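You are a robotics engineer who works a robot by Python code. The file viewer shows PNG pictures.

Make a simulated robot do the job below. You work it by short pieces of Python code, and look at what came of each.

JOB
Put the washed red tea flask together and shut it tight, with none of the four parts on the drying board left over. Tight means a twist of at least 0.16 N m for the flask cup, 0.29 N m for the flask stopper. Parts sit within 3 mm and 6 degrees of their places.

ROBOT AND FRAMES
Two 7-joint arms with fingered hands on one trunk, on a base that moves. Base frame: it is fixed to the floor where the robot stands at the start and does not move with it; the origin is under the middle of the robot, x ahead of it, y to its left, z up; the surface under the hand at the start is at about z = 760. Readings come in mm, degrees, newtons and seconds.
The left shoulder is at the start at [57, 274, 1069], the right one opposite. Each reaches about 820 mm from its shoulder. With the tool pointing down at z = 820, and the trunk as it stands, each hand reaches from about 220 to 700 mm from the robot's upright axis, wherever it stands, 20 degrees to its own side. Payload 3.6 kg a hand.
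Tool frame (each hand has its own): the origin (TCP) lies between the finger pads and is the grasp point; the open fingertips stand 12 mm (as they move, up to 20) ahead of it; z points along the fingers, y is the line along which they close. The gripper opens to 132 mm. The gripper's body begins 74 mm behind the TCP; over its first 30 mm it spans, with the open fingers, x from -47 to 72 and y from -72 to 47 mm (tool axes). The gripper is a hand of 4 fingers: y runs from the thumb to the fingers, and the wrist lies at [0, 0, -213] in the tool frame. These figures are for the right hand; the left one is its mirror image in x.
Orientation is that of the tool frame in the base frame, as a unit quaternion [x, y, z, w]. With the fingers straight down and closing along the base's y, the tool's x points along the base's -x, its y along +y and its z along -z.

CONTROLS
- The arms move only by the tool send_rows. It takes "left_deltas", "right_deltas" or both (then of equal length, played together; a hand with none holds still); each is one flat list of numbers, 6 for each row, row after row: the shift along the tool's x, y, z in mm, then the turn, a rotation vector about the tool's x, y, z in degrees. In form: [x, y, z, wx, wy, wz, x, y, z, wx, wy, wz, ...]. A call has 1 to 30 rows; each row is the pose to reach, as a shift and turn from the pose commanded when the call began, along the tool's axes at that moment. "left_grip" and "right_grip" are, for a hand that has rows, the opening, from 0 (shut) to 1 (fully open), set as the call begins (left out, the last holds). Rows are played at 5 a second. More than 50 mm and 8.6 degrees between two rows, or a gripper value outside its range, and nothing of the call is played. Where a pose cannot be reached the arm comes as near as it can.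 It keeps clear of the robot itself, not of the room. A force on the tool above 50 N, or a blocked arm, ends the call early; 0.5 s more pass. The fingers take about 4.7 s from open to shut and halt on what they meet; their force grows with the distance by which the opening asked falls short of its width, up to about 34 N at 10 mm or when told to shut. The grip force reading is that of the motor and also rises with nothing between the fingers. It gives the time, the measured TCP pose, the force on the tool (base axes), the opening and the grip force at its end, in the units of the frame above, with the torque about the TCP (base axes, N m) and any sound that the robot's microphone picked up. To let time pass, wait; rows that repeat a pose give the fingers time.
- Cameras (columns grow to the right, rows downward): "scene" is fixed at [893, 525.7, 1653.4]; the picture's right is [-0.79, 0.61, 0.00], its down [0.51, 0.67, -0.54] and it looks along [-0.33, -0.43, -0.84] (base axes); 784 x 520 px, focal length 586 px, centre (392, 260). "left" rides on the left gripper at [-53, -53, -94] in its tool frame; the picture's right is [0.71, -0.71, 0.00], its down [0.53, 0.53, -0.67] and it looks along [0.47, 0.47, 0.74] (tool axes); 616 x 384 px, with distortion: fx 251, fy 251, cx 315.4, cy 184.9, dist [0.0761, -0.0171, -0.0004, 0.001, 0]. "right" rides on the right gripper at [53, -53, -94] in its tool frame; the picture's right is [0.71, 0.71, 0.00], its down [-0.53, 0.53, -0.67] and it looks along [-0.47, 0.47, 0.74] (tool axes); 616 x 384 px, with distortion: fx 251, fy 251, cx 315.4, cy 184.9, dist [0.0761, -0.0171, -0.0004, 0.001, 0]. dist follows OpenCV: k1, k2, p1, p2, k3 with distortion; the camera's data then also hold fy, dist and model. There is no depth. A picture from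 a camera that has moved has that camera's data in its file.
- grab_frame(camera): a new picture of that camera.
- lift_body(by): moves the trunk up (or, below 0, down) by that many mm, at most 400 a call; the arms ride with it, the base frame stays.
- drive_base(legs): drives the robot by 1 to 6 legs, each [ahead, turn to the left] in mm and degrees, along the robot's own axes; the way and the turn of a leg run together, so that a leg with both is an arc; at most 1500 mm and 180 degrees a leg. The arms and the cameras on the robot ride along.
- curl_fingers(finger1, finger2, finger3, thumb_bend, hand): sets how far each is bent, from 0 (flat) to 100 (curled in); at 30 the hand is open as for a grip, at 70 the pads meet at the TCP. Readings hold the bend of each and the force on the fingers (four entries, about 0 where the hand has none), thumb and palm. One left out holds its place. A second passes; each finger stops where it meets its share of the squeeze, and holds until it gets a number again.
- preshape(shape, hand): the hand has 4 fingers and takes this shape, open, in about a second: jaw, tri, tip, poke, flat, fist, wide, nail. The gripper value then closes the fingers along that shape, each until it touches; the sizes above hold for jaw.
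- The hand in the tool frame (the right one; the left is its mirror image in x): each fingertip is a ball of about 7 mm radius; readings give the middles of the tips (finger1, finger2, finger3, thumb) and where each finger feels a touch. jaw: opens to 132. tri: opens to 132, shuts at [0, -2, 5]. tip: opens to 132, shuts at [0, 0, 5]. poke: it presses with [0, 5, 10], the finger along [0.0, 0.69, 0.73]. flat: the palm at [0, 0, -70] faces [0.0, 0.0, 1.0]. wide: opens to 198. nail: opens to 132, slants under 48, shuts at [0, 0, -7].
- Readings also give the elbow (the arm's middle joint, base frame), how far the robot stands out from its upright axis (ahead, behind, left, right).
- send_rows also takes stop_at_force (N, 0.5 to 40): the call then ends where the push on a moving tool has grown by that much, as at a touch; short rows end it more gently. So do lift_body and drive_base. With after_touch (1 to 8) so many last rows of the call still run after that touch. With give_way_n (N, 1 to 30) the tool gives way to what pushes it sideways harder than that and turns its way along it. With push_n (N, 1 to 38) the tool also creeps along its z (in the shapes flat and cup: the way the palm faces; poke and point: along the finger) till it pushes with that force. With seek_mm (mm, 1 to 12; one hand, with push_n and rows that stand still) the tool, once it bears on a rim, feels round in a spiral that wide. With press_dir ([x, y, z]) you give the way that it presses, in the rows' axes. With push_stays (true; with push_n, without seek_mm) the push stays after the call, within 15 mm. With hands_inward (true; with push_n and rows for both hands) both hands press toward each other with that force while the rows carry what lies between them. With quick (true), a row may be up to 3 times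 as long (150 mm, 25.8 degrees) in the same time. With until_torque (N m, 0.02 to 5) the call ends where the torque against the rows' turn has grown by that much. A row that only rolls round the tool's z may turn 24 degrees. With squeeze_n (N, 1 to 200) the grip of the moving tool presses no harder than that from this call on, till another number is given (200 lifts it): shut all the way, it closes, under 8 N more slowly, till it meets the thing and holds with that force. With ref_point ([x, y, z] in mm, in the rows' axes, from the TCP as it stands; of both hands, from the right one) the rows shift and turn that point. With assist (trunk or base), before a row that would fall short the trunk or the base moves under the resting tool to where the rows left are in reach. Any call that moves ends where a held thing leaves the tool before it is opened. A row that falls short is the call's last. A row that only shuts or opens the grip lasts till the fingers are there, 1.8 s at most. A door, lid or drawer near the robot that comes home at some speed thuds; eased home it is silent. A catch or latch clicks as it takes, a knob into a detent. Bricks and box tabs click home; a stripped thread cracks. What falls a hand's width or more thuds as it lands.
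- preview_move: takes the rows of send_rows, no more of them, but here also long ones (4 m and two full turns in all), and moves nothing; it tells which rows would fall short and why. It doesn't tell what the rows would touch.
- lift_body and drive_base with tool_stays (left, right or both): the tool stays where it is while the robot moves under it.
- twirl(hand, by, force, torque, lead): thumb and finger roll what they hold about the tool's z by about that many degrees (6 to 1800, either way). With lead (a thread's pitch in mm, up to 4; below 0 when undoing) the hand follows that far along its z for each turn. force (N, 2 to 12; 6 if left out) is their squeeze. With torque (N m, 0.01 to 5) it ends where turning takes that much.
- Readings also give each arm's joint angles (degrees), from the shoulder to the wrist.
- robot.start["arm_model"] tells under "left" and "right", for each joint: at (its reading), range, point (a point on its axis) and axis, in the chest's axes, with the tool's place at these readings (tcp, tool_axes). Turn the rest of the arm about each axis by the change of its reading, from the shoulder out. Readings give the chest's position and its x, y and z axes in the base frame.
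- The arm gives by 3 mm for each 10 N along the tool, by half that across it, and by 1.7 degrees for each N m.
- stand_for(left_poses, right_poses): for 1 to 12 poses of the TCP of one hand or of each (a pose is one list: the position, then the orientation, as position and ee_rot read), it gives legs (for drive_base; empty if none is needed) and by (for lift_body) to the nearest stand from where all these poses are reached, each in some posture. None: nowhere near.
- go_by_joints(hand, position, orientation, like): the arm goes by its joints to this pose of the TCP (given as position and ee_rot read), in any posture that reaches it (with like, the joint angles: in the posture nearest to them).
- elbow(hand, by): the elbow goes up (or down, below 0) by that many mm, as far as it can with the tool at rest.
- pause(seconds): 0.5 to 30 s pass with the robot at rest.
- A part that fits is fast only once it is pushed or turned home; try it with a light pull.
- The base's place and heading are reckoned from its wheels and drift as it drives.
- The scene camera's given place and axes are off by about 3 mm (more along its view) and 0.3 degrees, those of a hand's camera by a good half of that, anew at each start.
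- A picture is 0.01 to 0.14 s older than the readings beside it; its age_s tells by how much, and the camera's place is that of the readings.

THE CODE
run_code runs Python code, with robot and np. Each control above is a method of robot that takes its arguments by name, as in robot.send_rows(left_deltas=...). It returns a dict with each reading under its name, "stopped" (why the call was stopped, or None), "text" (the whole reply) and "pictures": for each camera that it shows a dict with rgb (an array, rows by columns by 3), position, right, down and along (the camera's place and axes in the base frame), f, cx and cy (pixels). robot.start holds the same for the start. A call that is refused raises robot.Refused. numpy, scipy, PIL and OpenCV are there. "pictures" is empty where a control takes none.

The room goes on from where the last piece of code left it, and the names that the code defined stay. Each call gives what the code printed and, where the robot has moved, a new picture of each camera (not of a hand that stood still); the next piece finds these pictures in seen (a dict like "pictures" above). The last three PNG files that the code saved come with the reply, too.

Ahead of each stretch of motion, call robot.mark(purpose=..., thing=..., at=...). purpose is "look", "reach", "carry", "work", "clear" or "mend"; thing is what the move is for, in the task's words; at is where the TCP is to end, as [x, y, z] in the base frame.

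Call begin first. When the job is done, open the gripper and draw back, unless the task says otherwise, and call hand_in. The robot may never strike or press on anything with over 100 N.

Request:
begin()

```text
The code runs in /workdir/runs/start0.
clock: 0.0
left_position: [396.8, 301.1, 1144.9]
left_ee_rot: [0.0, 1.0, 0.0, 0.0]
left_force: [0.5, 1.0, 0.3]
left_torque: [0.02, 0.02, 0.0]
left_opening: 131.8
left_grip_force: 0.1
left_shape: jaw
left_bend: [30.0, 30.0, 30.0, 30.0]
left_finger forces: [0.1, 0.0, 0.0, 0.0, 0.1, 0.0]
left_fingertips: [[-73.6, 0.4, 5.2], [0.0, 72.5, 4.6], [72.8, 0.6, 5.4], [-0.1, -72.4, 4.7]]
left_joint angles: [118.9, 76.6, -70.3, 95.1, -57.2, 115.2, -36.8]
left_elbow: [225.9, 488.2, 1222.3]
right_position: [408.6, -90.0, 1040.7]
right_ee_rot: [0.0, 1.0, 0.0, 0.0]
right_force: [0.7, -1.2, -1.2]
right_torque: [0.01, 0.03, -0.01]
right_opening: 131.9
right_grip_force: 0.0
right_shape: jaw
right_bend: [30.0, 30.0, 30.0, 30.0]
right_finger forces: [0.1, 0.0, 0.0, 0.1, 0.0, 0.1]
right_fingertips: [[71.8, -0.4, 4.5], [0.2, 72.8, 5.3], [-72.2, -0.5, 5.3], [-0.5, -73.0, 4.9]]
right_joint angles: [98.5, 38.3, -47.9, 97.6, 104.0, -115.2, -4.9]
right_elbow: [356.8, -345.7, 1124.8]
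trunk travel left (down, up): [-319.0, 356.0]
robot x, y, heading: [-1.3, -0.7, 0.2]
stands out: [489.0, 250.0, 556.0, 413.0]
chest position: [17.3, 0.1, 1042.5]
chest axes: [[0.9966, -0.0001, -0.0827], [0.0001, 1.0, 0.0], [0.0827, 0.0, 0.9966]]
at 0 s; pictures: scene, right, left
```

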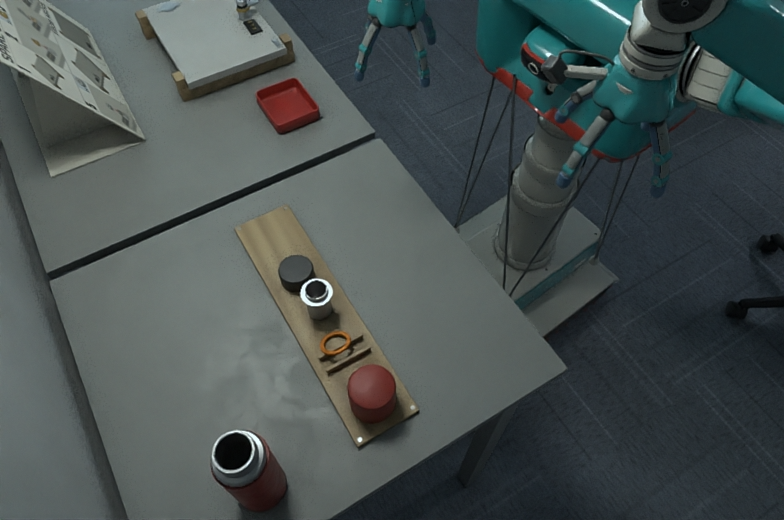

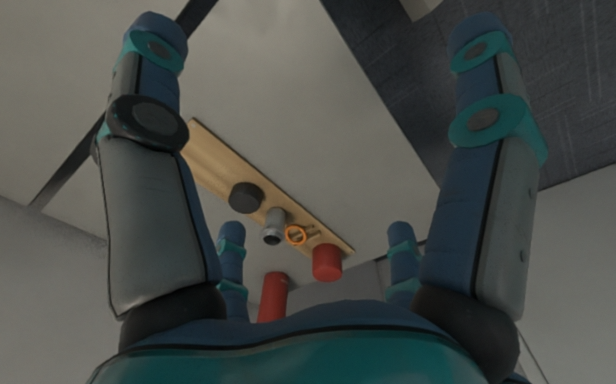

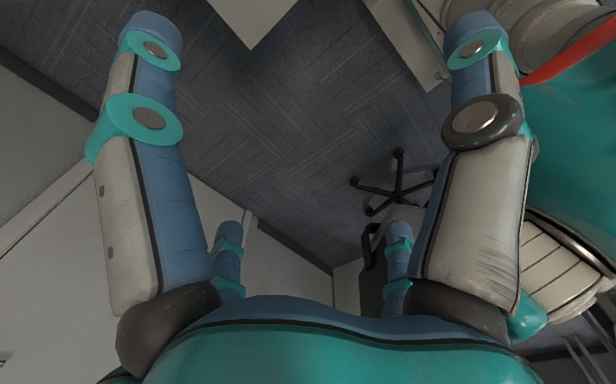

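```python
from PIL import Image
import cv2, json
print(robot.start.keys())
print(robot.start['arm_model'])
p=robot.start['pictures']
for k,v in p.items():
    print(k,{a:b for a,b in v.items() if a!='rgb'})
def crop(rgb,x0,y0,x1,y1,s,name):
    im=Image.fromarray(rgb[y0:y1,x0:x1]).resize(((x1-x0)*s,(y1-y0)*s),Image.BICUBIC); im.save(name)
sc=p['scene']['rgb']
crop(sc,250,230,430,440,5,'a.png')
crop(sc,180,410,320,520,7,'b.png')
crop(p['right']['rgb'],200,160,380,330,6,'c.png')
```

```text
dict_keys(['stopped', 'text', 'clock', 'left_position', 'left_ee_rot', 'left_force', 'left_torque', 'left_opening', 'left_grip_force', 'left_shape', 'left_bend', 'left_finger forces', 'left_fingertips', 'left_joint angles', 'left_elbow', 'right_position', 'right_ee_rot', 'right_force', 'right_torque', 'right_opening', 'right_grip_force', 'right_shape', 'right_bend', 'right_finger forces', 'right_fingertips', 'right_joint angles', 'right_elbow', 'trunk travel left (down, up)', 'robot x, y, heading', 'stands out', 'chest position', 'chest axes', 'pictures', 'arm_model'])
{'left': {'at': [118.85, 76.63, -70.29, 95.07, -57.17, 115.23, -36.84], 'range': [[-66.0, 170.0], [-23.0, 147.0], [-147.0, 147.0], [2.0, 144.0], [-164.0, 164.0], [-115.0, 115.0], [-172.0, 172.0]], 'point': [[18.9, 214.5, 1.4], [36.5, 273.8, 29.9], [78.1, 344.0, 75.7], [191.2, 488.6, 197.6], [252.1, 441.9, 256.4], [351.1, 300.2, 348.4], [355.6, 300.2, 293.6]], 'axis': [[0.0003, -0.9553, -0.2955], [-0.4833, -0.2589, 0.8363], [-0.4448, -0.7501, -0.4893], [0.7093, 0.0384, -0.7038], [-0.5053, 0.7239, -0.4697], [0.7975, 0.5997, 0.0662], [-0.0828, 0.0001, 0.9966]], 'slides': [False, False, False, False, False, False, False], 'tcp': [368.7, 300.1, 136.3], 'tool_axes': [[-0.9966, -0.0001, -0.0828], [-0.0001, 1.0, -0.0001], [0.0828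, -0.0001, -0.9966]]}, 'right': {'at': [98.46, 38.28, -47.93, 97.59, 104.02, -115.2, -4.94], 'range': [[-66.0, 170.0], [-23.0, 147.0], [-147.0, 147.0], [2.0, 144.0], [-164.0, 164.0], [-115.0, 115.0], [-172.0, 172.0]], 'point': [[18.9, -214.6, 1.4], [38.7, -275.8, 23.5], [125.1, -304.2, 45.8], [331.4, -345.1, 111.4], [362.6, -267.4, 159.8], [370.8, -90.8, 244.1], [375.3, -90.8, 189.3]], 'axis': [[-0.0003, -0.9553, 0.2955], [0.1481, -0.2923, -0.9448], [0.9227, -0.3031, 0.2384], [-0.3485, -0.3908, 0.852], [0.0417, 0.9016, 0.4306], [0.9929, -0.0854, 0.0826], [0.0829, -0.0002, -0.9966]], 'slides': [False, False, False, False, False, False, False], 'tcp': [388.4, -90.9, 32.0], 'tool_axes': [[-0.9966, -0.0006, -0.0829], [-0.0006, 1.0, -0.0003], [0.0829, -0.0002, -0.9966]]}}
scene {'position': array([ 893. ,  525.7, 1653.4]), 'right': array([-0.7939,  0.6081,  0.    ]), 'down': array([ 0.5102,  0.6661, -0.5441]), 'along': array([-0.3309, -0.432 , -0.839 ]), 'f': 585.8, 'cx': 392.0, 'cy': 260.0, 'age_s': 0.049}
right {'position': array([ 355.5, -145.2, 1133.6]), 'right': array([-7.079e-01,  7.063e-01, -1.000e-04]), 'down': array([0.5259, 0.5271, 0.6675]), 'along': array([ 0.4715,  0.4724, -0.7446]), 'f': 251.0, 'cx': 315.4, 'cy': 184.9, 'fy': 251.0, 'dist': array([ 0.0761, -0.0171, -0.0004,  0.001 ,  0.    ]), 'model': 'radial', 'age_s': 0.032}
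left {'position': array([ 453.1,  247. , 1238.4]), 'right': array([-0.707 , -0.7072,  0.0025]), 'down': array([-0.5244,  0.5266,  0.669 ]), 'along': array([-0.4745,  0.4717, -0.7432]), 'f': 251.0, 'cx': 315.4, 'cy': 184.9, 'fy': 251.0, 'dist': array([ 0.0761, -0.0171, -0.0004,  0.001 ,  0.    ]), 'model': 'radial', 'age_s': 0.046}
at 0 s; pictures: a.png, b.png, c.png
```

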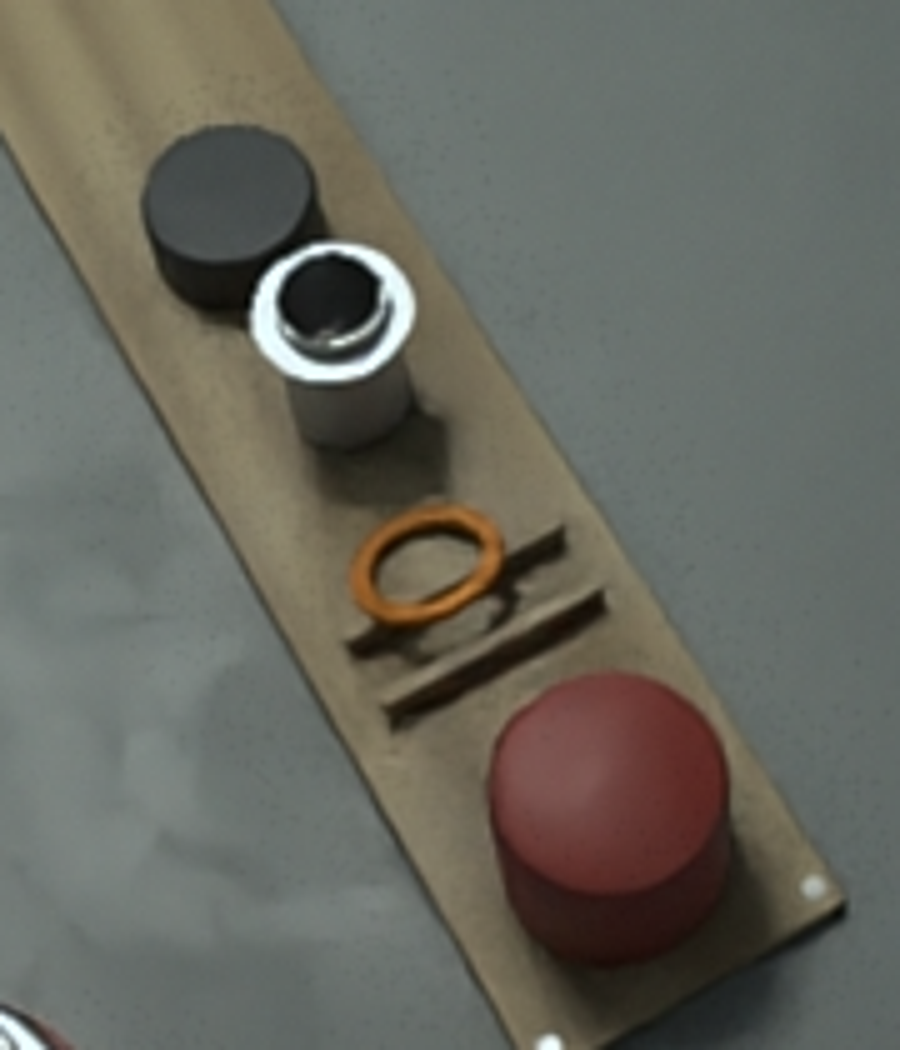

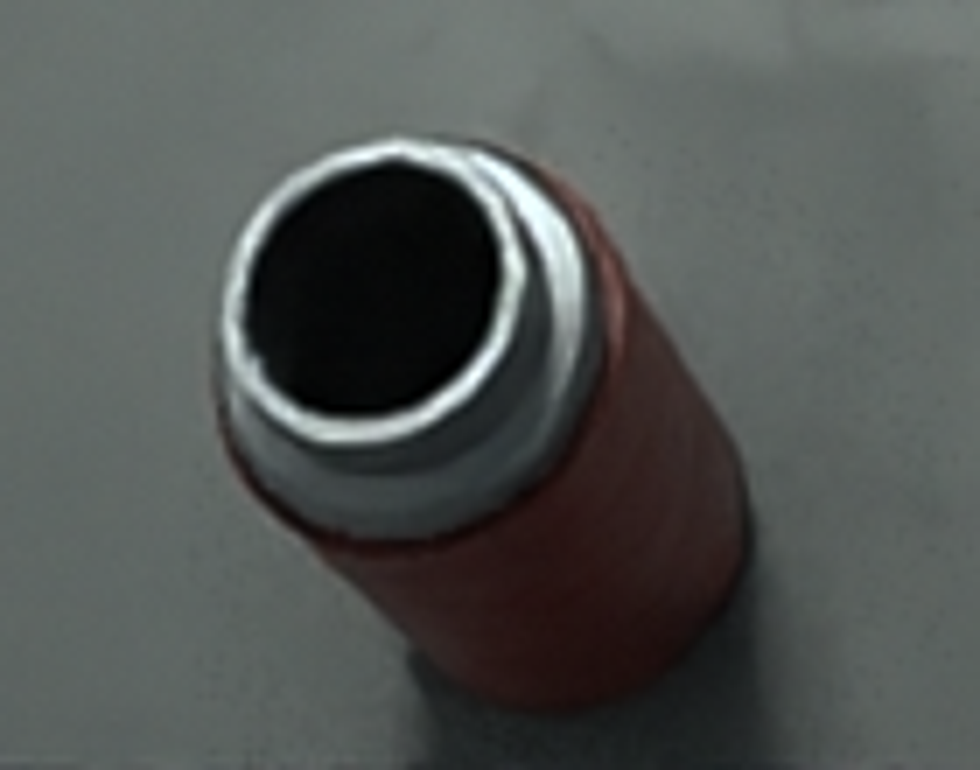

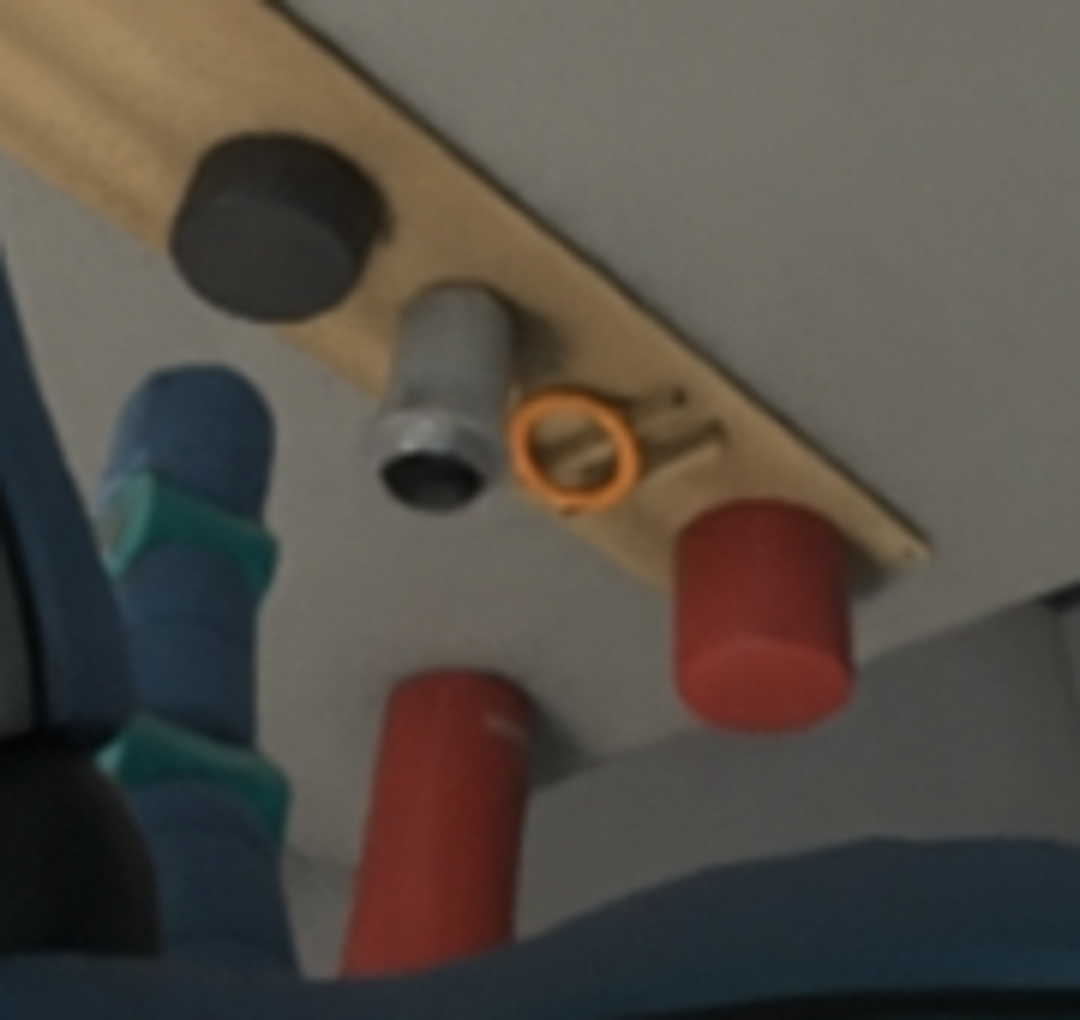

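```python
from scipy.spatial.transform import Rotation as Rot
from scipy.optimize import least_squares
def grab(cam,n=8):
    fs=[robot.grab_frame(camera=cam)['pictures'][cam] for _ in range(n)]
    c=dict(fs[-1]); c['rgb']=np.clip(np.mean([f['rgb'].astype(float) for f in fs],0)+.5,0,255).astype(np.uint8); return c
def Rc(c): return np.array([c['right'],c['down'],c['along']],float)
def proj(c,P):
    P=np.atleast_2d(np.array(P,float)); q=(P-c['position'])@Rc(c).T
    x=q[:,0]/q[:,2]; y=q[:,1]/q[:,2]
    if 'dist' in c:
        k1,k2,p1,p2,k3=c['dist']; r2=x*x+y*y; d=1+k1*r2+k2*r2**2+k3*r2**3
        x,y=x*d+2*p1*x*y+p2*(r2+2*x*x), y*d+p1*(r2+2*y*y)+2*p2*x*y
    return np.c_[c['f']*x+c['cx'],c.get('fy',c['f'])*y+c['cy']]
def ray(c,u,v):
    if 'dist' in c:
        K=np.array([[c['f'],0,c['cx']],[0,c['fy'],c['cy']],[0,0,1]])
        x,y=cv2.undistortPointsIter(np.array([[[u,v]]],float),K,np.array(c['dist']),None,None,(3,100,1e-9))[0,0]
    else: x,y=(u-c['cx'])/c['f'],(v-c['cy'])/c['f']
    d=np.array([x,y,1])@Rc(c); return d/np.linalg.norm(d)
def onz(c,u,v,z):
    d=ray(c,u,v); return c['position']+d*(z-c['position'][2])/d[2]
def tri(obs):
    A=np.zeros((3,3));b=np.zeros(3)
    for c,u,v in obs:
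        d=ray(c,u,v);M=np.eye(3)-np.outer(d,d);A+=M;b+=M@c['position']
    P=np.linalg.solve(A,b)
    return P,[float(np.linalg.norm(np.cross(P-c['position'],ray(c,u,v)))) for c,u,v in obs]
S0=grab('scene',12); R0=grab('right',12)
np.set_printoptions(precision=2,suppress=True)
a=lambda x,y:(S0,250+(x+.5)/5-.5,230+(y+.5)/5-.5)
c=lambda x,y:(R0,200+(x+.5)/6-.5,160+(y+.5)/6-.5)
print('stopper top',tri([a(230,195),c(273,260)]))
print('strainer top',tri([a(333,298),c(433,481)]))
print('ring',tri([a(428,565),c(575,450)]))
print('cup top',tri([a(608,783),c(765,686)]))
print('board corner',tri([a(846,902),c(930,548)]))
print('pin',tri([a(814,887),c(907,553)]))
for n,(u,v) in dict(c1=(381,138),c2=(567,368),c3=(50,280),b1=(235,228),b2=(287,204),b3=(419,410),b4=(360,447)).items(): print(n,onz(S0,u,v,760))
crop(S0['rgb'],300,310,390,390,11,'a.png')
crop(R0['rgb'],255,200,335,260,12,'b.png')
crop(S0['rgb'],270,245,345,330,11,'c.png')
```

```text
stopper top (array([696.85,   2.66, 800.03]), [3.5083312433950633, 3.5083312433950673])
strainer top (array([701.91,  79.93, 841.94]), [1.8791935010239282, 1.8791935010238934])
ring (array([718.38, 150.52, 783.62]), [2.5832104051708256, 2.5832104051707536])
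cup top (array([725.75, 261.01, 832.47]), [2.308122171421734, 2.308122171421796])
board corner (array([677.28, 315.29, 767.66]), [1.8854039561884421, 1.8854039561884006])
pin (array([683.1 , 306.54, 771.53]), [1.8831388132065834, 1.883138813206451])
c1 [ 373.17 -190.98  760.  ]
c2 [442.16 404.4  760.  ]
c3 [1049.28 -270.5   760.  ]
b1 [ 731.83 -171.29  760.  ]
b2 [ 623.53 -160.74  760.  ]
b3 [676.71 312.55 760.  ]
b4 [783.02 302.87 760.  ]
at 0 s; pictures: a.png, b.png, c.png
```

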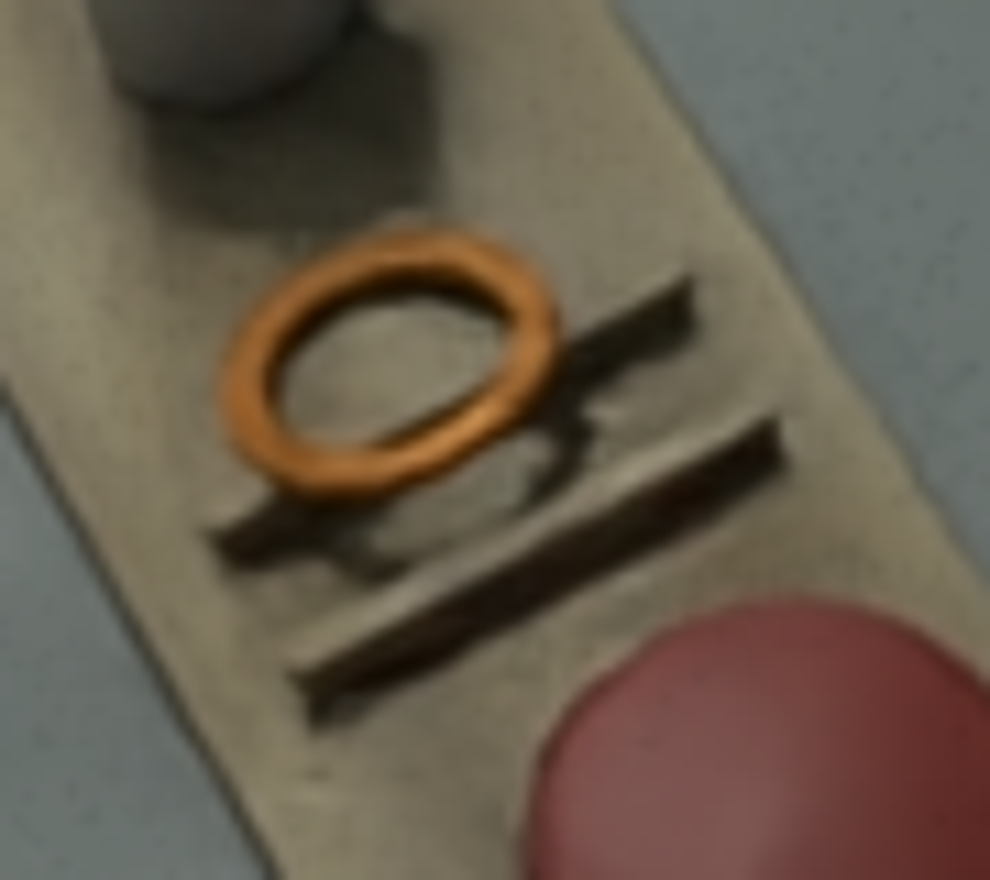

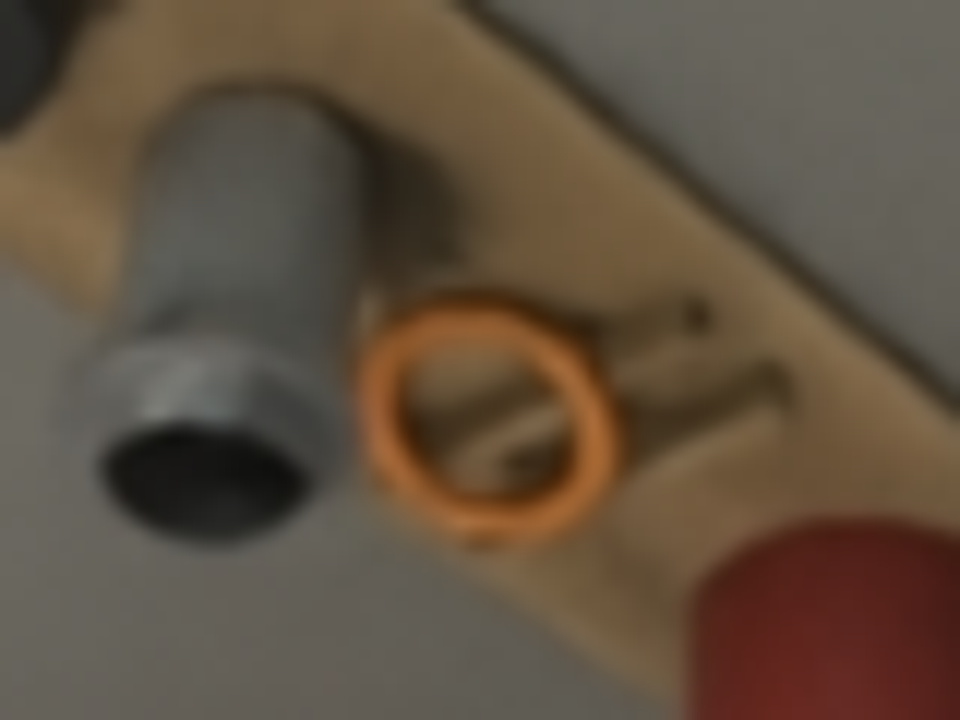

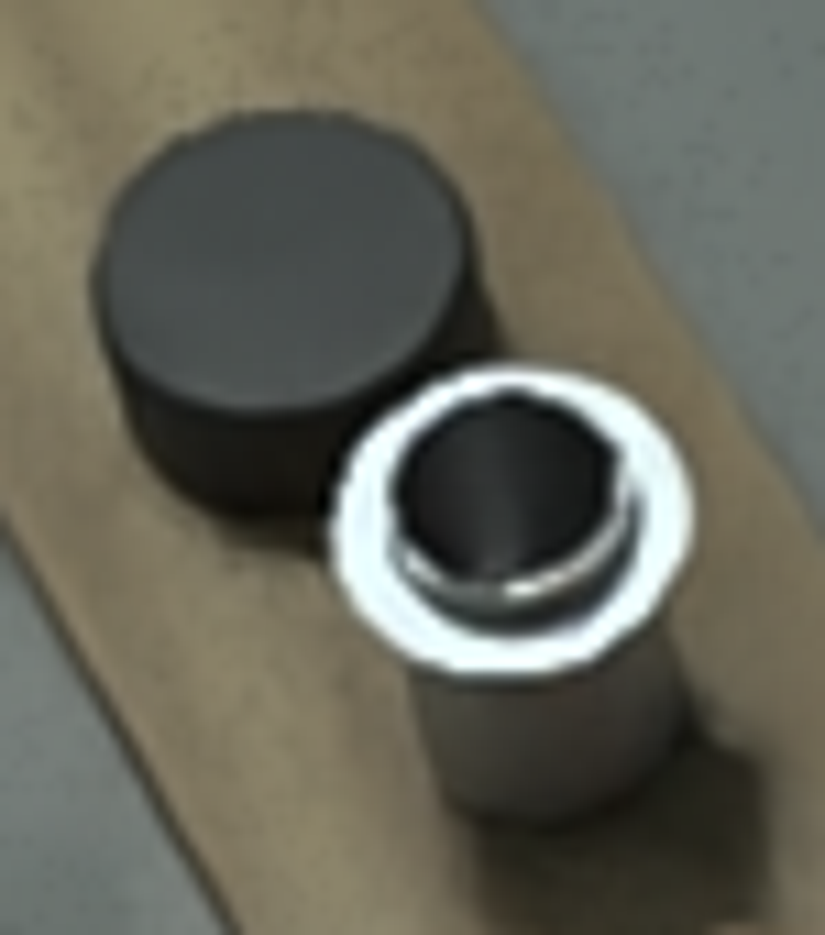

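```python
from PIL import ImageDraw
def circ(C,r,n=(0,0,1),N=72):
    n=np.array(n,float);n/=np.linalg.norm(n);e1=np.cross([0,1,0],n);e1/=np.linalg.norm(e1);e2=np.cross(n,e1)
    t=np.linspace(0,2*np.pi,N+1)
    return np.array(C)+r*(np.outer(np.cos(t),e1)+np.outer(np.sin(t),e2))
def overlay(c,box,s,curves,name,gain=1.0,gamma=1.0):
    x0,y0,x1,y1=box
    rgb=(np.clip((c['rgb']/255.)**gamma*gain,0,1)*255).astype(np.uint8)
    im=Image.fromarray(rgb[y0:y1,x0:x1]).resize(((x1-x0)*s,(y1-y0)*s),Image.BICUBIC); d=ImageDraw.Draw(im)
    cols=['lime','cyan','yellow','magenta','white','red','blue','orange']
    for i,P in enumerate(curves):
        uv=(proj(c,P)-[x0,y0]+.5)*s-.5
        for q in uv: d.ellipse([q[0]-1,q[1]-1,q[0]+1,q[1]+1],fill=cols[i%8])
    im.save(name)
def fitz(c,pts,z):
    P=np.array([onz(c,u,v,z) for u,v in pts])[:,:2]
    r=least_squares(lambda q:np.linalg.norm(P-q[:2],axis=1)-q[2],[*P.mean(0),20]); return r.x,np.abs(r.fun).max()
def cp(x0,y0,s,pts): return [(x0+(x+.5)/s-.5,y0+(y+.5)/s-.5) for x,y in pts]
fb=cp(180,410,7,[(450,670),(500,703),(560,712),(620,698),(680,660),(725,600),(748,530)])
print('flask base',fitz(S0,fb,760))
ft=cp(180,410,7,[(400,138),(480,165),(525,260),(490,370),(420,428),(350,443),(270,415),(222,325),(250,225),(320,160)])
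fi=cp(180,410,7,[(400,160),(465,190),(501,268),(470,355),(415,403),(355,417),(285,393),(245,315),(270,235),(330,178)])
for z in (940,960,970,980,990,1000): print(z,fitz(S0,ft,z),fitz(S0,fi,z))
print('flange',fitz(S0,cp(270,245,11,[(520,366),(640,405),(694,510),(640,620),(500,675),(380,635),(330,530),(385,420)]),834))
print('collar',fitz(S0,cp(270,245,11,[(635,490),(595,567),(500,600),(420,570),(388,500),(430,415),(520,383),(600,415)]),842))
print('str base',fitz(S0,cp(270,245,11,[(440,785),(480,815),(540,827),(610,810),(665,770),(690,710)]),770))
print('stopper',fitz(S0,cp(270,245,11,[(290,110),(420,150),(472,245),(410,355),(260,410),(140,375),(95,280),(150,165)]),800))
print('cup',fitz(S0,cp(250,230,5,[(610,672),(695,705),(728,785),(690,860),(605,893),(525,860),(490,785),(525,705)]),832))
overlay(S0,(190,415,310,520),9,[],'a.png',gamma=.6)
overlay(S0,(400,0,784,400),3,[],'b.png',gamma=.7)
L0=grab('left',6)
overlay(L0,(0,0,616,384),2,[],'c.png',gamma=.7)
```

```text
flask base (array([928.32, 260.  ,  35.86]), np.float64(0.18520643384484003))
940 (array([928.44, 258.84,  25.64]), np.float64(0.2895462219339713)) (array([928.57, 258.64,  21.49]), np.float64(0.37077973126070063))
960 (array([927.44, 266.32,  24.92]), np.float64(0.2814288627139092)) (array([927.57, 266.13,  20.89]), np.float64(0.3603850093790726))
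970 (array([926.95, 270.06,  24.56]), np.float64(0.27737018305275285)) (array([927.07, 269.87,  20.59]), np.float64(0.355187648507421))
980 (array([926.45, 273.8 ,  24.2 ]), np.float64(0.2733115034362257)) (array([926.58, 273.62,  20.29]), np.float64(0.34999028757357564))
990 (array([925.95, 277.54,  23.84]), np.float64(0.26925282385635185)) (array([926.08, 277.36,  19.99]), np.float64(0.34479292671334605))
1000 (array([925.46, 281.29,  23.49]), np.float64(0.2651941442293122)) (array([925.58, 281.1 ,  19.68]), np.float64(0.33959556579219097))
flange (array([703.9 ,  77.71,  26.23]), np.float64(0.4014454135956811))
collar (array([703.3 ,  78.17,  18.02]), np.float64(0.35614854965147913))
str base (array([702.36,  73.7 ,  21.79]), np.float64(0.23243732498145064))
stopper (array([698.8 ,  -2.04,  28.52]), np.float64(1.228661217294139))
cup (array([726.53, 258.64,  34.32]), np.float64(0.657063521220195))
at 0 s; pictures: a.png, b.png, c.png
```

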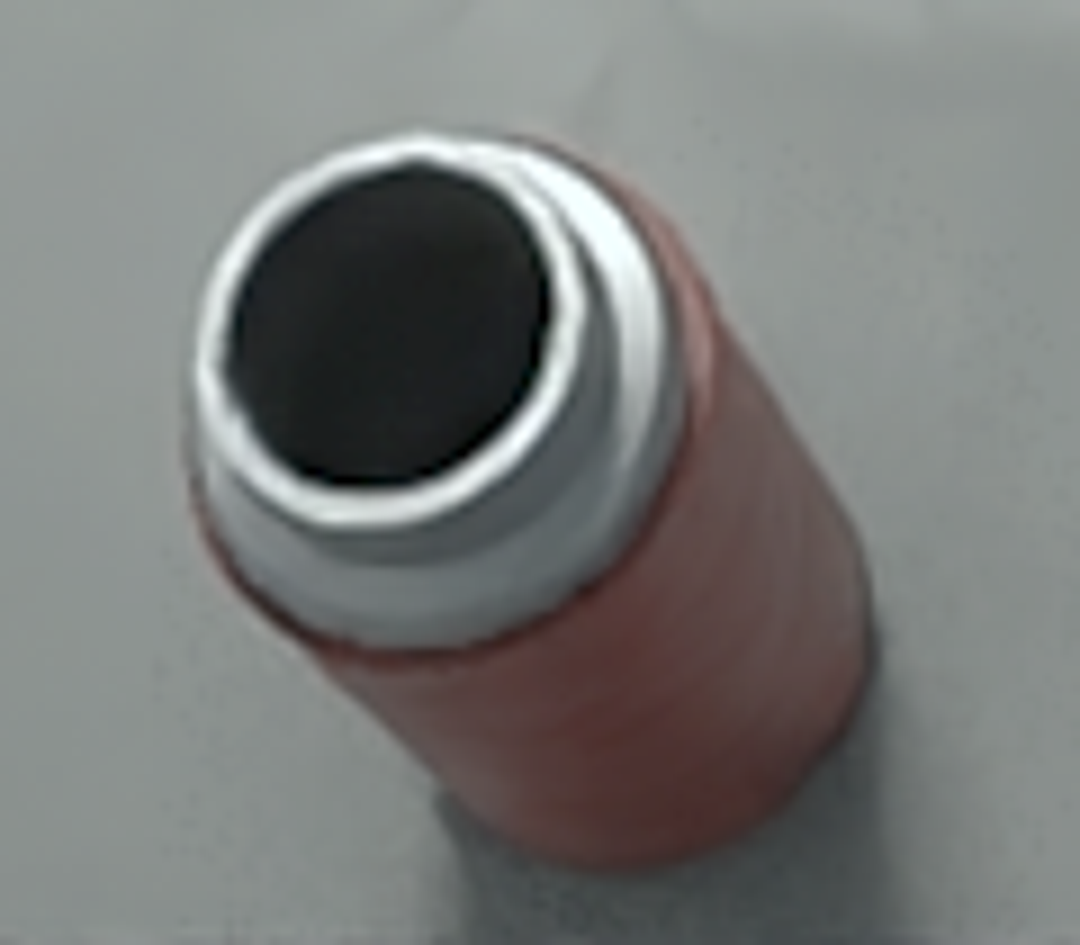

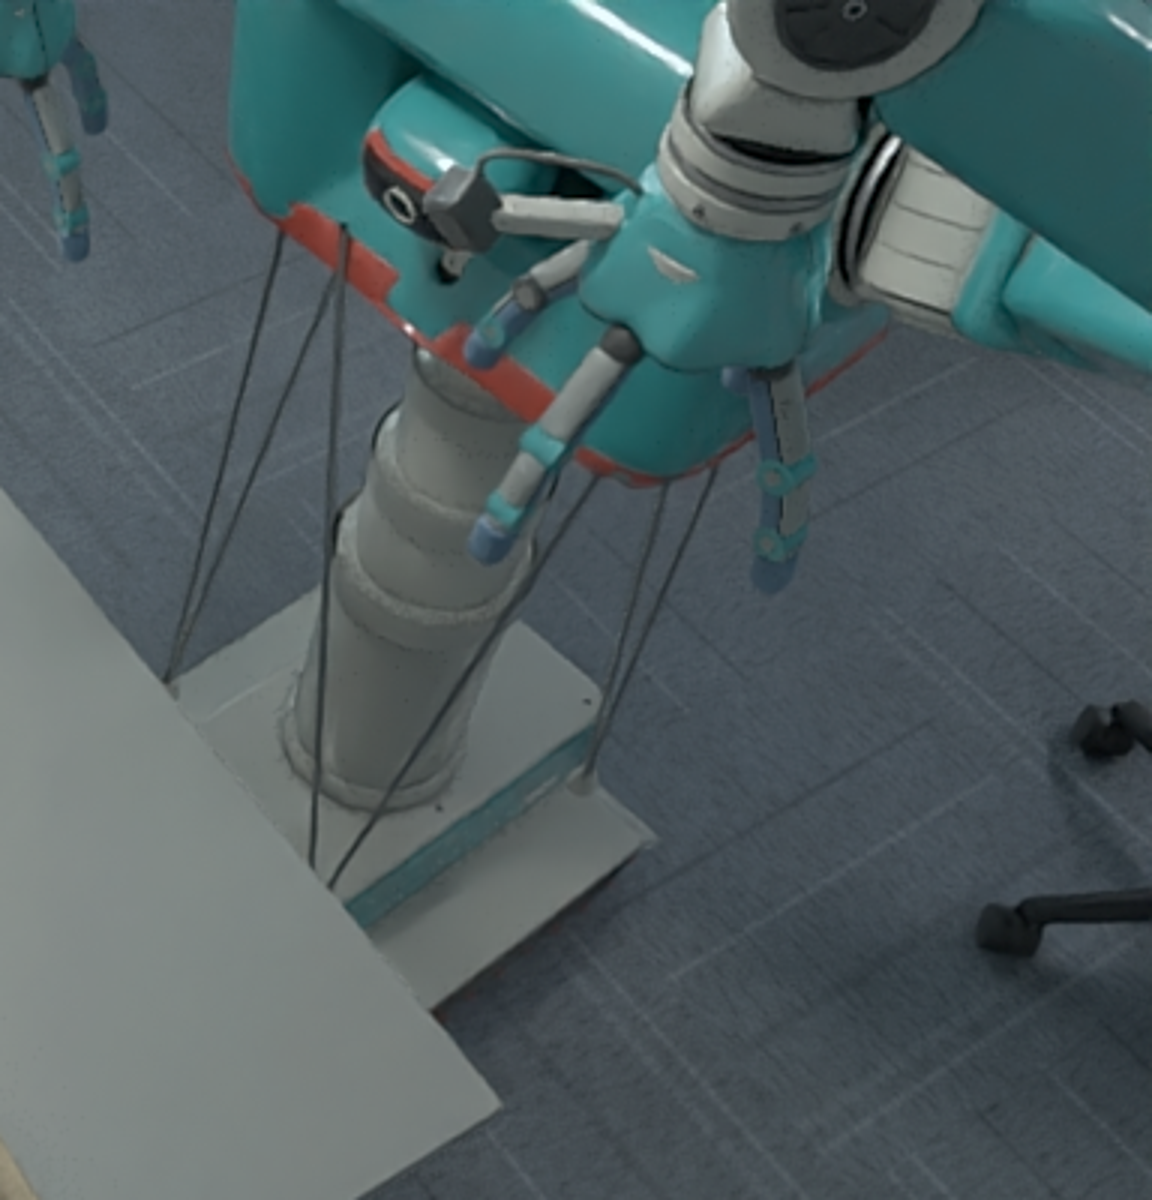

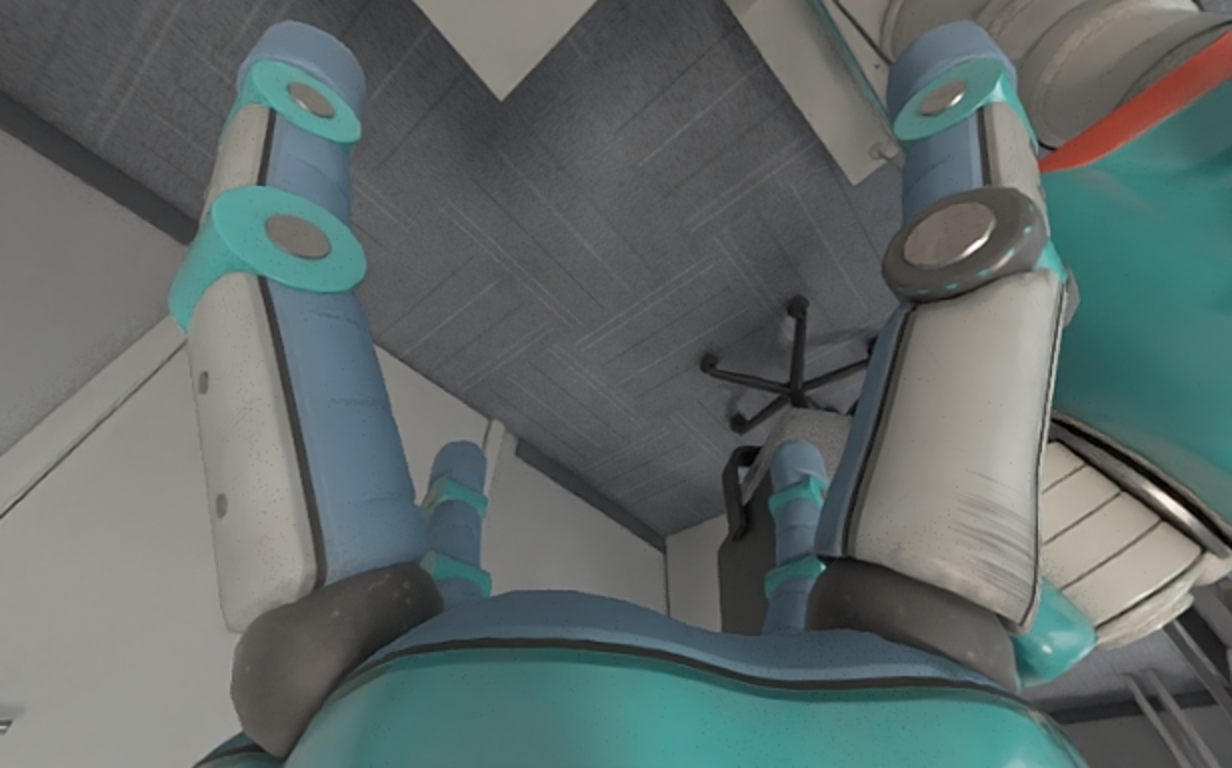

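```python
for n,(u,v) in dict(far1=(50,280),far2=(125,515),left1=(567,368),left2=(332,519)).items(): print(n,onz(S0,u,v,760))
for n,(u,v) in dict(leg=(464,487),chair1=(736,315),chair2=(768,250)).items(): print(n,onz(S0,u,v,0))
for n,(u,v) in dict(wallA=(0,45),wallB=(97,110),wallC=(260,220),corner=(333,269),ch1=(354,185),ch2=(399,152),ch3=(370,212)).items(): print(n,onz(L0,u,v,0))
print('table corner',tri([(S0,567,368),(L0,250.5,50)]))
print('base corner',tri([(S0,618.5,279.5),(L0,426,92)]))
overlay(R0,(0,0,616,384),2,[],'a.png',gamma=.7)
overlay(S0,(0,0,784,520),2,[],'b.png',gamma=.7)
import inspect
print([m for m in dir(robot) if not m.startswith('_')])
```

```text
far1 [1049.28 -270.5   760.  ]
far2 [1103.13  177.58  760.  ]
left1 [442.16 404.4  760.  ]
left2 [873.13 360.37 760.  ]
leg [529.55 369.56   0.  ]
chair1 [-498.7   502.73    0.  ]
chair2 [-799.19  419.97    0.  ]
wallA [1159.37 1410.32    0.  ]
wallB [ 800.87 1451.29    0.  ]
wallC [-293.3  1580.31    0.  ]
corner [-1206.57  1668.26     0.  ]
ch1 [-519.54  853.07    0.  ]
ch2 [-502.07  501.31    0.  ]
ch3 [-809.56  939.78    0.  ]
table corner (array([445.28, 406.48, 768.46]), [1.4250276427179567, 1.4250276427178048])
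base corner (array([-193.82,  220.99,  155.29]), [1.529442205206224, 1.5294422052063312])
['Refused', 'start']
at 0 s; pictures: a.png, b.png
```

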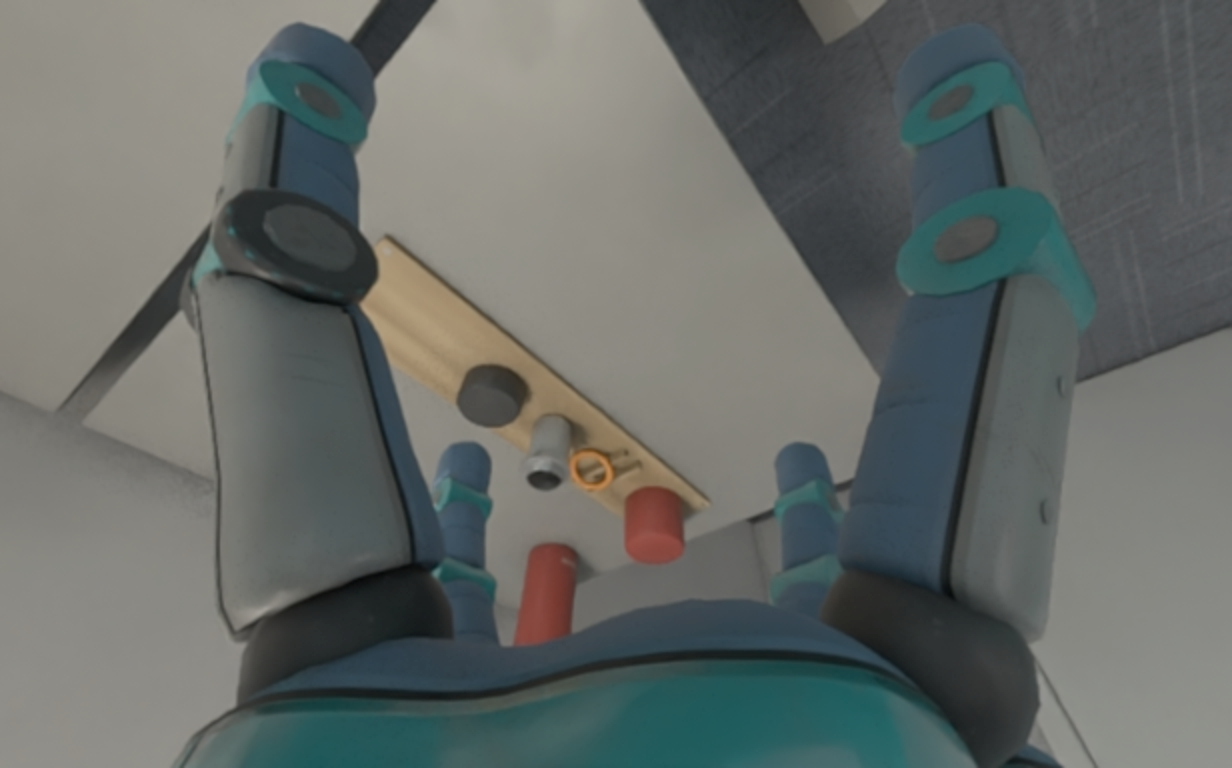

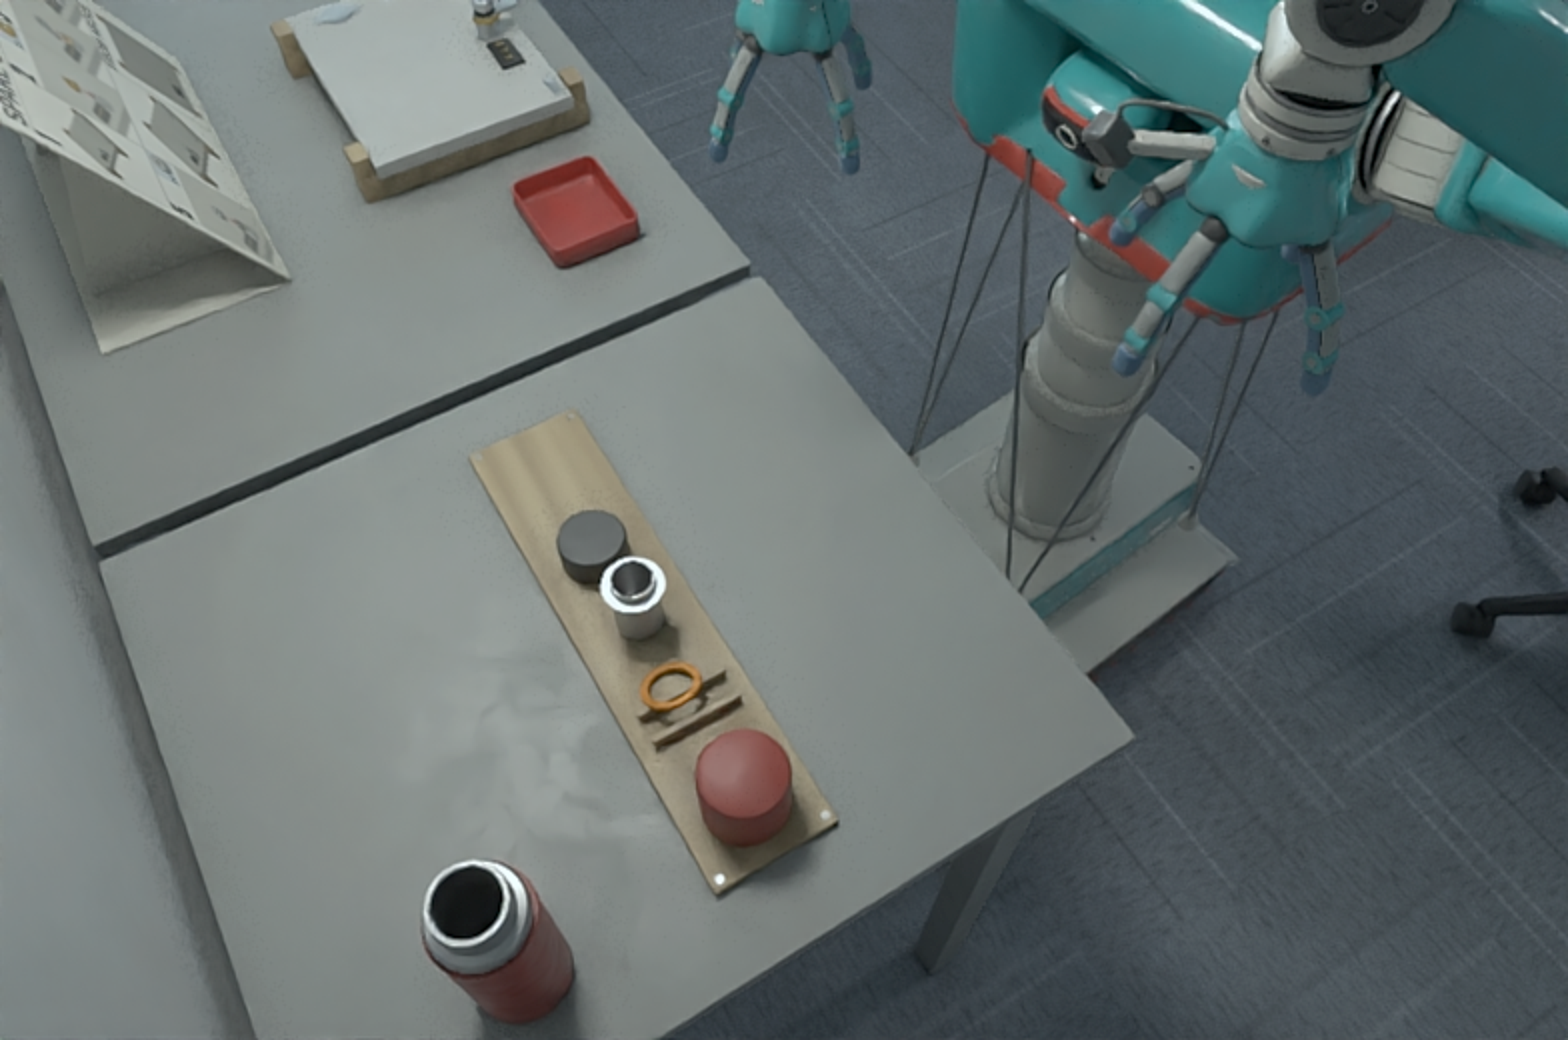

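```python
AM=robot.start['arm_model']
def fk(hand,q):
    m=AM[hand];R=np.eye(3);t=np.zeros(3);pts=[]
    for i in range(7):
        p=np.array(m['point'][i]);ax=np.array(m['axis'][i])
        pts.append(R@p+t)
        Ri=Rot.from_rotvec(ax/np.linalg.norm(ax)*np.radians(q[i]-m['at'][i])).as_matrix()
        t=t+R@(p-Ri@p);R=R@Ri
    return R@np.array(m['tcp'])+t,R@np.array(m['tool_axes']).T,np.array(pts)
for h in AM:
    P=np.array(AM[h]['point']);print(h,np.linalg.norm(np.diff(P,axis=0),axis=1),np.linalg.norm(P[3]-P[1]),np.linalg.norm(P[5]-P[3]))
    print(fk(h,[0,0,0,0,0,0,0]))
def Rdown(yaw): return Rot.from_euler('z',yaw,degrees=True).as_matrix()@np.diag([-1.,1,-1])
def pose(p,R): return [*map(float,p),*map(float,Rot.from_matrix(R).as_quat())]
def Rside(az,tilt,roll):
    z=np.array([np.cos(np.radians(az))*np.cos(np.radians(tilt)),np.sin(np.radians(az))*np.cos(np.radians(tilt)),-np.sin(np.radians(tilt))])
    y=np.array([-np.sin(np.radians(az)),np.cos(np.radians(az)),0]);x=np.cross(y,z)
    return np.c_[x,y,z]@Rot.from_euler('z',roll,degrees=True).as_matrix()
pts=[(703,78,838),(718,150,784),(698,0,792),(726,260,820),(928,260,1040),(928,260,950)]
for kw in (dict(right_poses=[pose(p,Rdown(0)) for p in pts]),dict(left_poses=[pose(p,Rdown(0)) for p in pts]),
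           dict(left_poses=[pose(p,Rdown(0)) for p in pts],right_poses=[pose((928,260,845),Rside(45,15,45))]),
           dict(right_poses=[pose(p,Rdown(-60)) for p in pts],left_poses=[pose((928,260,845),Rside(-100,15,45))])):
    print(robot.stand_for(**kw)['text'])
```

```text
left [ 68.11  93.57 220.36  96.68 195.82  54.98] 313.359888945602 289.4878408500088
(array([  19.67,  282.46, -811.43]), array([[-0.,  1.,  0.],
       [ 1.,  0., -0.],
       [-0.,  0., -1.]]), array([[  18.9 ,  214.5 ,    1.4 ],
       [  18.88,  282.61,    1.41],
       [  18.99,  282.62,  -92.16],
       [  48.35,  282.62, -310.56],
       [  19.35,  282.59, -402.79],
       [  19.52,  282.49, -598.6 ],
       [  19.61,  282.52, -653.59]]))
right [ 68.01  93.64 220.31  96.71 195.86  54.98] 313.37228658577965 289.53435029370866
(array([  19.55, -282.46, -811.46]), array([[ 0.,  1.,  0.],
       [ 1., -0.,  0.],
       [ 0.,  0., -1.]]), array([[  18.9 , -214.6 ,    1.4 ],
       [  18.96, -282.61,    1.45],
       [  19.03, -282.61,  -92.19],
       [  48.34, -282.56, -310.54],
       [  19.22, -282.54, -402.77],
       [  19.39, -282.54, -598.63],
       [  19.45, -282.47, -653.61]]))
legs: [[0.0, 33.7], [270.4, 0.0], [0.0, 26.3]]
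by: 100.0
legs: [[0.0, 18.4], [237.2, 0.0], [0.0, -78.4]]
by: 0.0
legs: None
by: None
legs: [[0.0, 48.4], [903.1, 0.0], [0.0, -78.4]]
by: 0.0
at 0 s; pictures: scene
```

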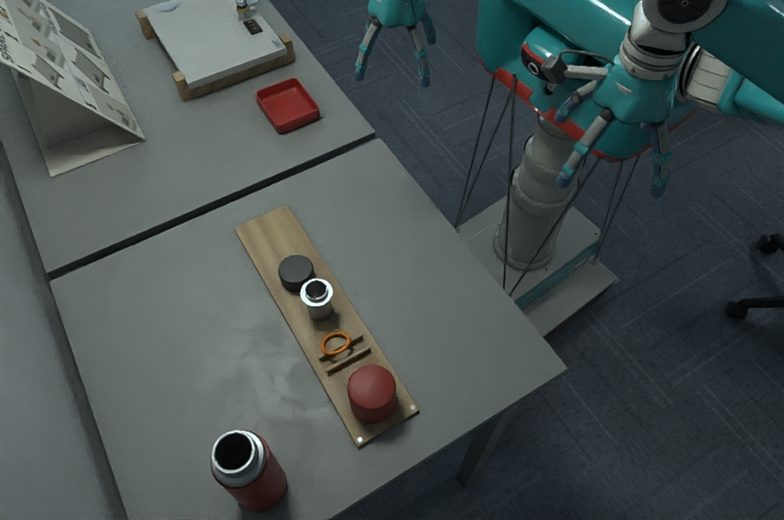

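```python
last=robot.start
def chest_of(r): return np.array(r['chest position']),np.array(r['chest axes']).T
def chest_at(x,y,h,lift=0):
    Rz=Rot.from_euler('z',h,degrees=True).as_matrix();p,R=chest_of(robot.start)
    return np.array([x,y,lift])+Rz@p,Rz@R
def ik(hand,p,R,ch,q0,w=0.02):
    cp_,cR=ch;rg=np.array(AM[hand]['range']);q0=np.clip(np.array(q0,float),rg[:,0]+.5,rg[:,1]-.5)
    def f(q):
        t,Rt,_=fk(hand,q)
        return np.r_[cR@t+cp_-p,200*Rot.from_matrix((cR@Rt).T@R).as_rotvec(),w*(q-q0)]
    r=least_squares(f,q0,bounds=(rg[:,0],rg[:,1]))
    pts=fk(hand,r.x)[2]@cR.T+cp_
    return r.x.round(0),round(float(np.linalg.norm(r.fun[:6])),1),pts[3].round(0)
ch=chest_at(585,712,-38)
qr=robot.start['right_joint angles']
for p_ in pts: print(p_,ik('right',np.array(p_),Rdown(-54),ch,qr))
for roll in (45,-135):
  for az in (-75,-90):
    R=Rside(az,15,roll)
    for p_ in (np.array([928,260,848.]),np.array([928,260,900.])-140*R[:,2]):
        for q0 in ([20,10,-30,80,0,0,0],[20,10,-30,80,-90,30,-40],[20,10,-30,80,90,-30,0]):
            print(roll,az,p_,ik('left',p_,R,ch,q0))
```

```text
(703, 78, 838) (array([ 63.,  77., -54.,  94.,  90., -90., -44.]), 0.0, array([ 422.,  147., 1052.]))
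(718, 150, 784) (array([ 59.,  74., -57., 106.,  85., -85., -30.]), 0.0, array([ 430.,  147., 1026.]))
(698, 0, 792) (array([ 62.,  71., -57.,  72.,  88., -85., -61.]), 0.0, array([ 449.,  146., 1029.]))
(726, 260, 820) (array([ 62.,  68., -54., 124.,  85., -93.,  -7.]), 0.0, array([ 460.,  146., 1021.]))
(928, 260, 1040) (array([ 102.,   37.,  -56.,   63.,   92., -113.,  -24.]), 0.0, array([ 663.,  232., 1139.]))
(928, 260, 950) (array([  92.,   38.,  -58.,   73.,   89., -105.,  -20.]), 0.0, array([ 653.,  213., 1087.]))
45 -75 [928. 260. 848.] (array([ 31., -23., -23.,  87.,  -6., -43.,  42.]), 0.0, array([800., 716., 794.]))
45 -75 [928. 260. 848.] (array([  29.,  -23.,  -16.,   86., -164.,   39., -161.]), 33.6, array([801., 720., 791.]))
45 -75 [928. 260. 848.] (array([ 31., -23., -23.,  87.,  -6., -43.,  42.]), 0.0, array([800., 716., 794.]))
45 -75 [893.   390.62 936.23] (array([ 16., -23., -32., 126.,  -8., -71.,  36.]), 0.0, array([757., 757., 771.]))
45 -75 [893.   390.62 936.23] (array([ 149.,    6., -131.,  126., -164.,   68.,   33.]), 18.1, array([ 847.,  658., 1273.]))
45 -75 [893.   390.62 936.23] (array([ 16., -23., -32., 126.,  -8., -71.,  36.]), 0.0, array([757., 757., 771.]))
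45 -90 [928. 260. 848.] (array([ 37., -13., -23.,  86.,  23., -45.,  27.]), 0.0, array([861., 726., 795.]))
45 -90 [928. 260. 848.] (array([  55.,   11.,  -53.,   87., -164.,   33., -103.]), 0.0, array([992., 744., 857.]))
45 -90 [928. 260. 848.] (array([ 36., -14., -21.,  86.,  23., -45.,  26.]), 0.0, array([856., 724., 795.]))
45 -90 [928.   395.23 936.23] (array([ 30.,  -3., -22., 123.,  25., -71.,  38.]), 0.0, array([886., 783., 770.]))
45 -90 [928.   395.23 936.23] (array([  52.,   32.,  -48.,  125., -158.,   52.,  -95.]), 0.0, array([1056.,  836.,  881.]))
45 -90 [928.   395.23 936.23] (array([ 30.,  -3., -22., 123.,  25., -71.,  38.]), 0.0, array([886., 783., 770.]))
-135 -75 [928. 260. 848.] (array([ 66.,  12., -69.,  89.,  -7., -50., -62.]), 0.0, array([1007.,  716.,  901.]))
-135 -75 [928. 260. 848.] (array([  29.,  -23.,  -16.,   86., -164.,   39.,   19.]), 33.6, array([801., 721., 791.]))
-135 -75 [928. 260. 848.] (array([ 41.,  -7., -42.,  87., 164.,  45.,  79.]), 13.5, array([889., 729., 802.]))
-135 -75 [893.   390.62 936.23] (array([ 65.,  26., -65., 128.,   1., -76., -66.]), 0.0, array([1055.,  770.,  922.]))
-135 -75 [893.   390.62 936.23] (array([ 121.,   27., -108.,  127., -164.,   72.,  172.]), 20.0, array([1009.,  702., 1199.]))
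-135 -75 [893.   390.62 936.23] (array([ 16., -23., -36., 125., 164.,  71.,  41.]), 15.6, array([754., 758., 771.]))
-135 -90 [928. 260. 848.] (array([ 75.,  21., -79.,  87.,  -3., -30., -53.]), 0.0, array([1044.,  725.,  956.]))
-135 -90 [928. 260. 848.] (array([  33.,  -23.,  -12.,   86., -158.,   49.,   13.]), 0.0, array([812., 710., 800.]))
-135 -90 [928. 260. 848.] (array([ 91.,  21., -99.,  87., 164.,  33., 161.]), 0.2, array([1043.,  697., 1033.]))
-135 -90 [928.   395.23 936.23] (array([ 72.,  44., -70., 125.,  10., -45., -63.]), 0.0, array([1101.,  833.,  991.]))
-135 -90 [928.   395.23 936.23] (array([  26.,  -16.,  -15.,  123., -158.,   77.,   24.]), 0.0, array([822., 755., 771.]))
-135 -90 [928.   395.23 936.23] (array([ 109.,   44., -111.,  125.,  164.,   46.,  172.]), 2.9, array([1078.,  783., 1159.]))
at 0 s; pictures: none, as the robot has not moved
```

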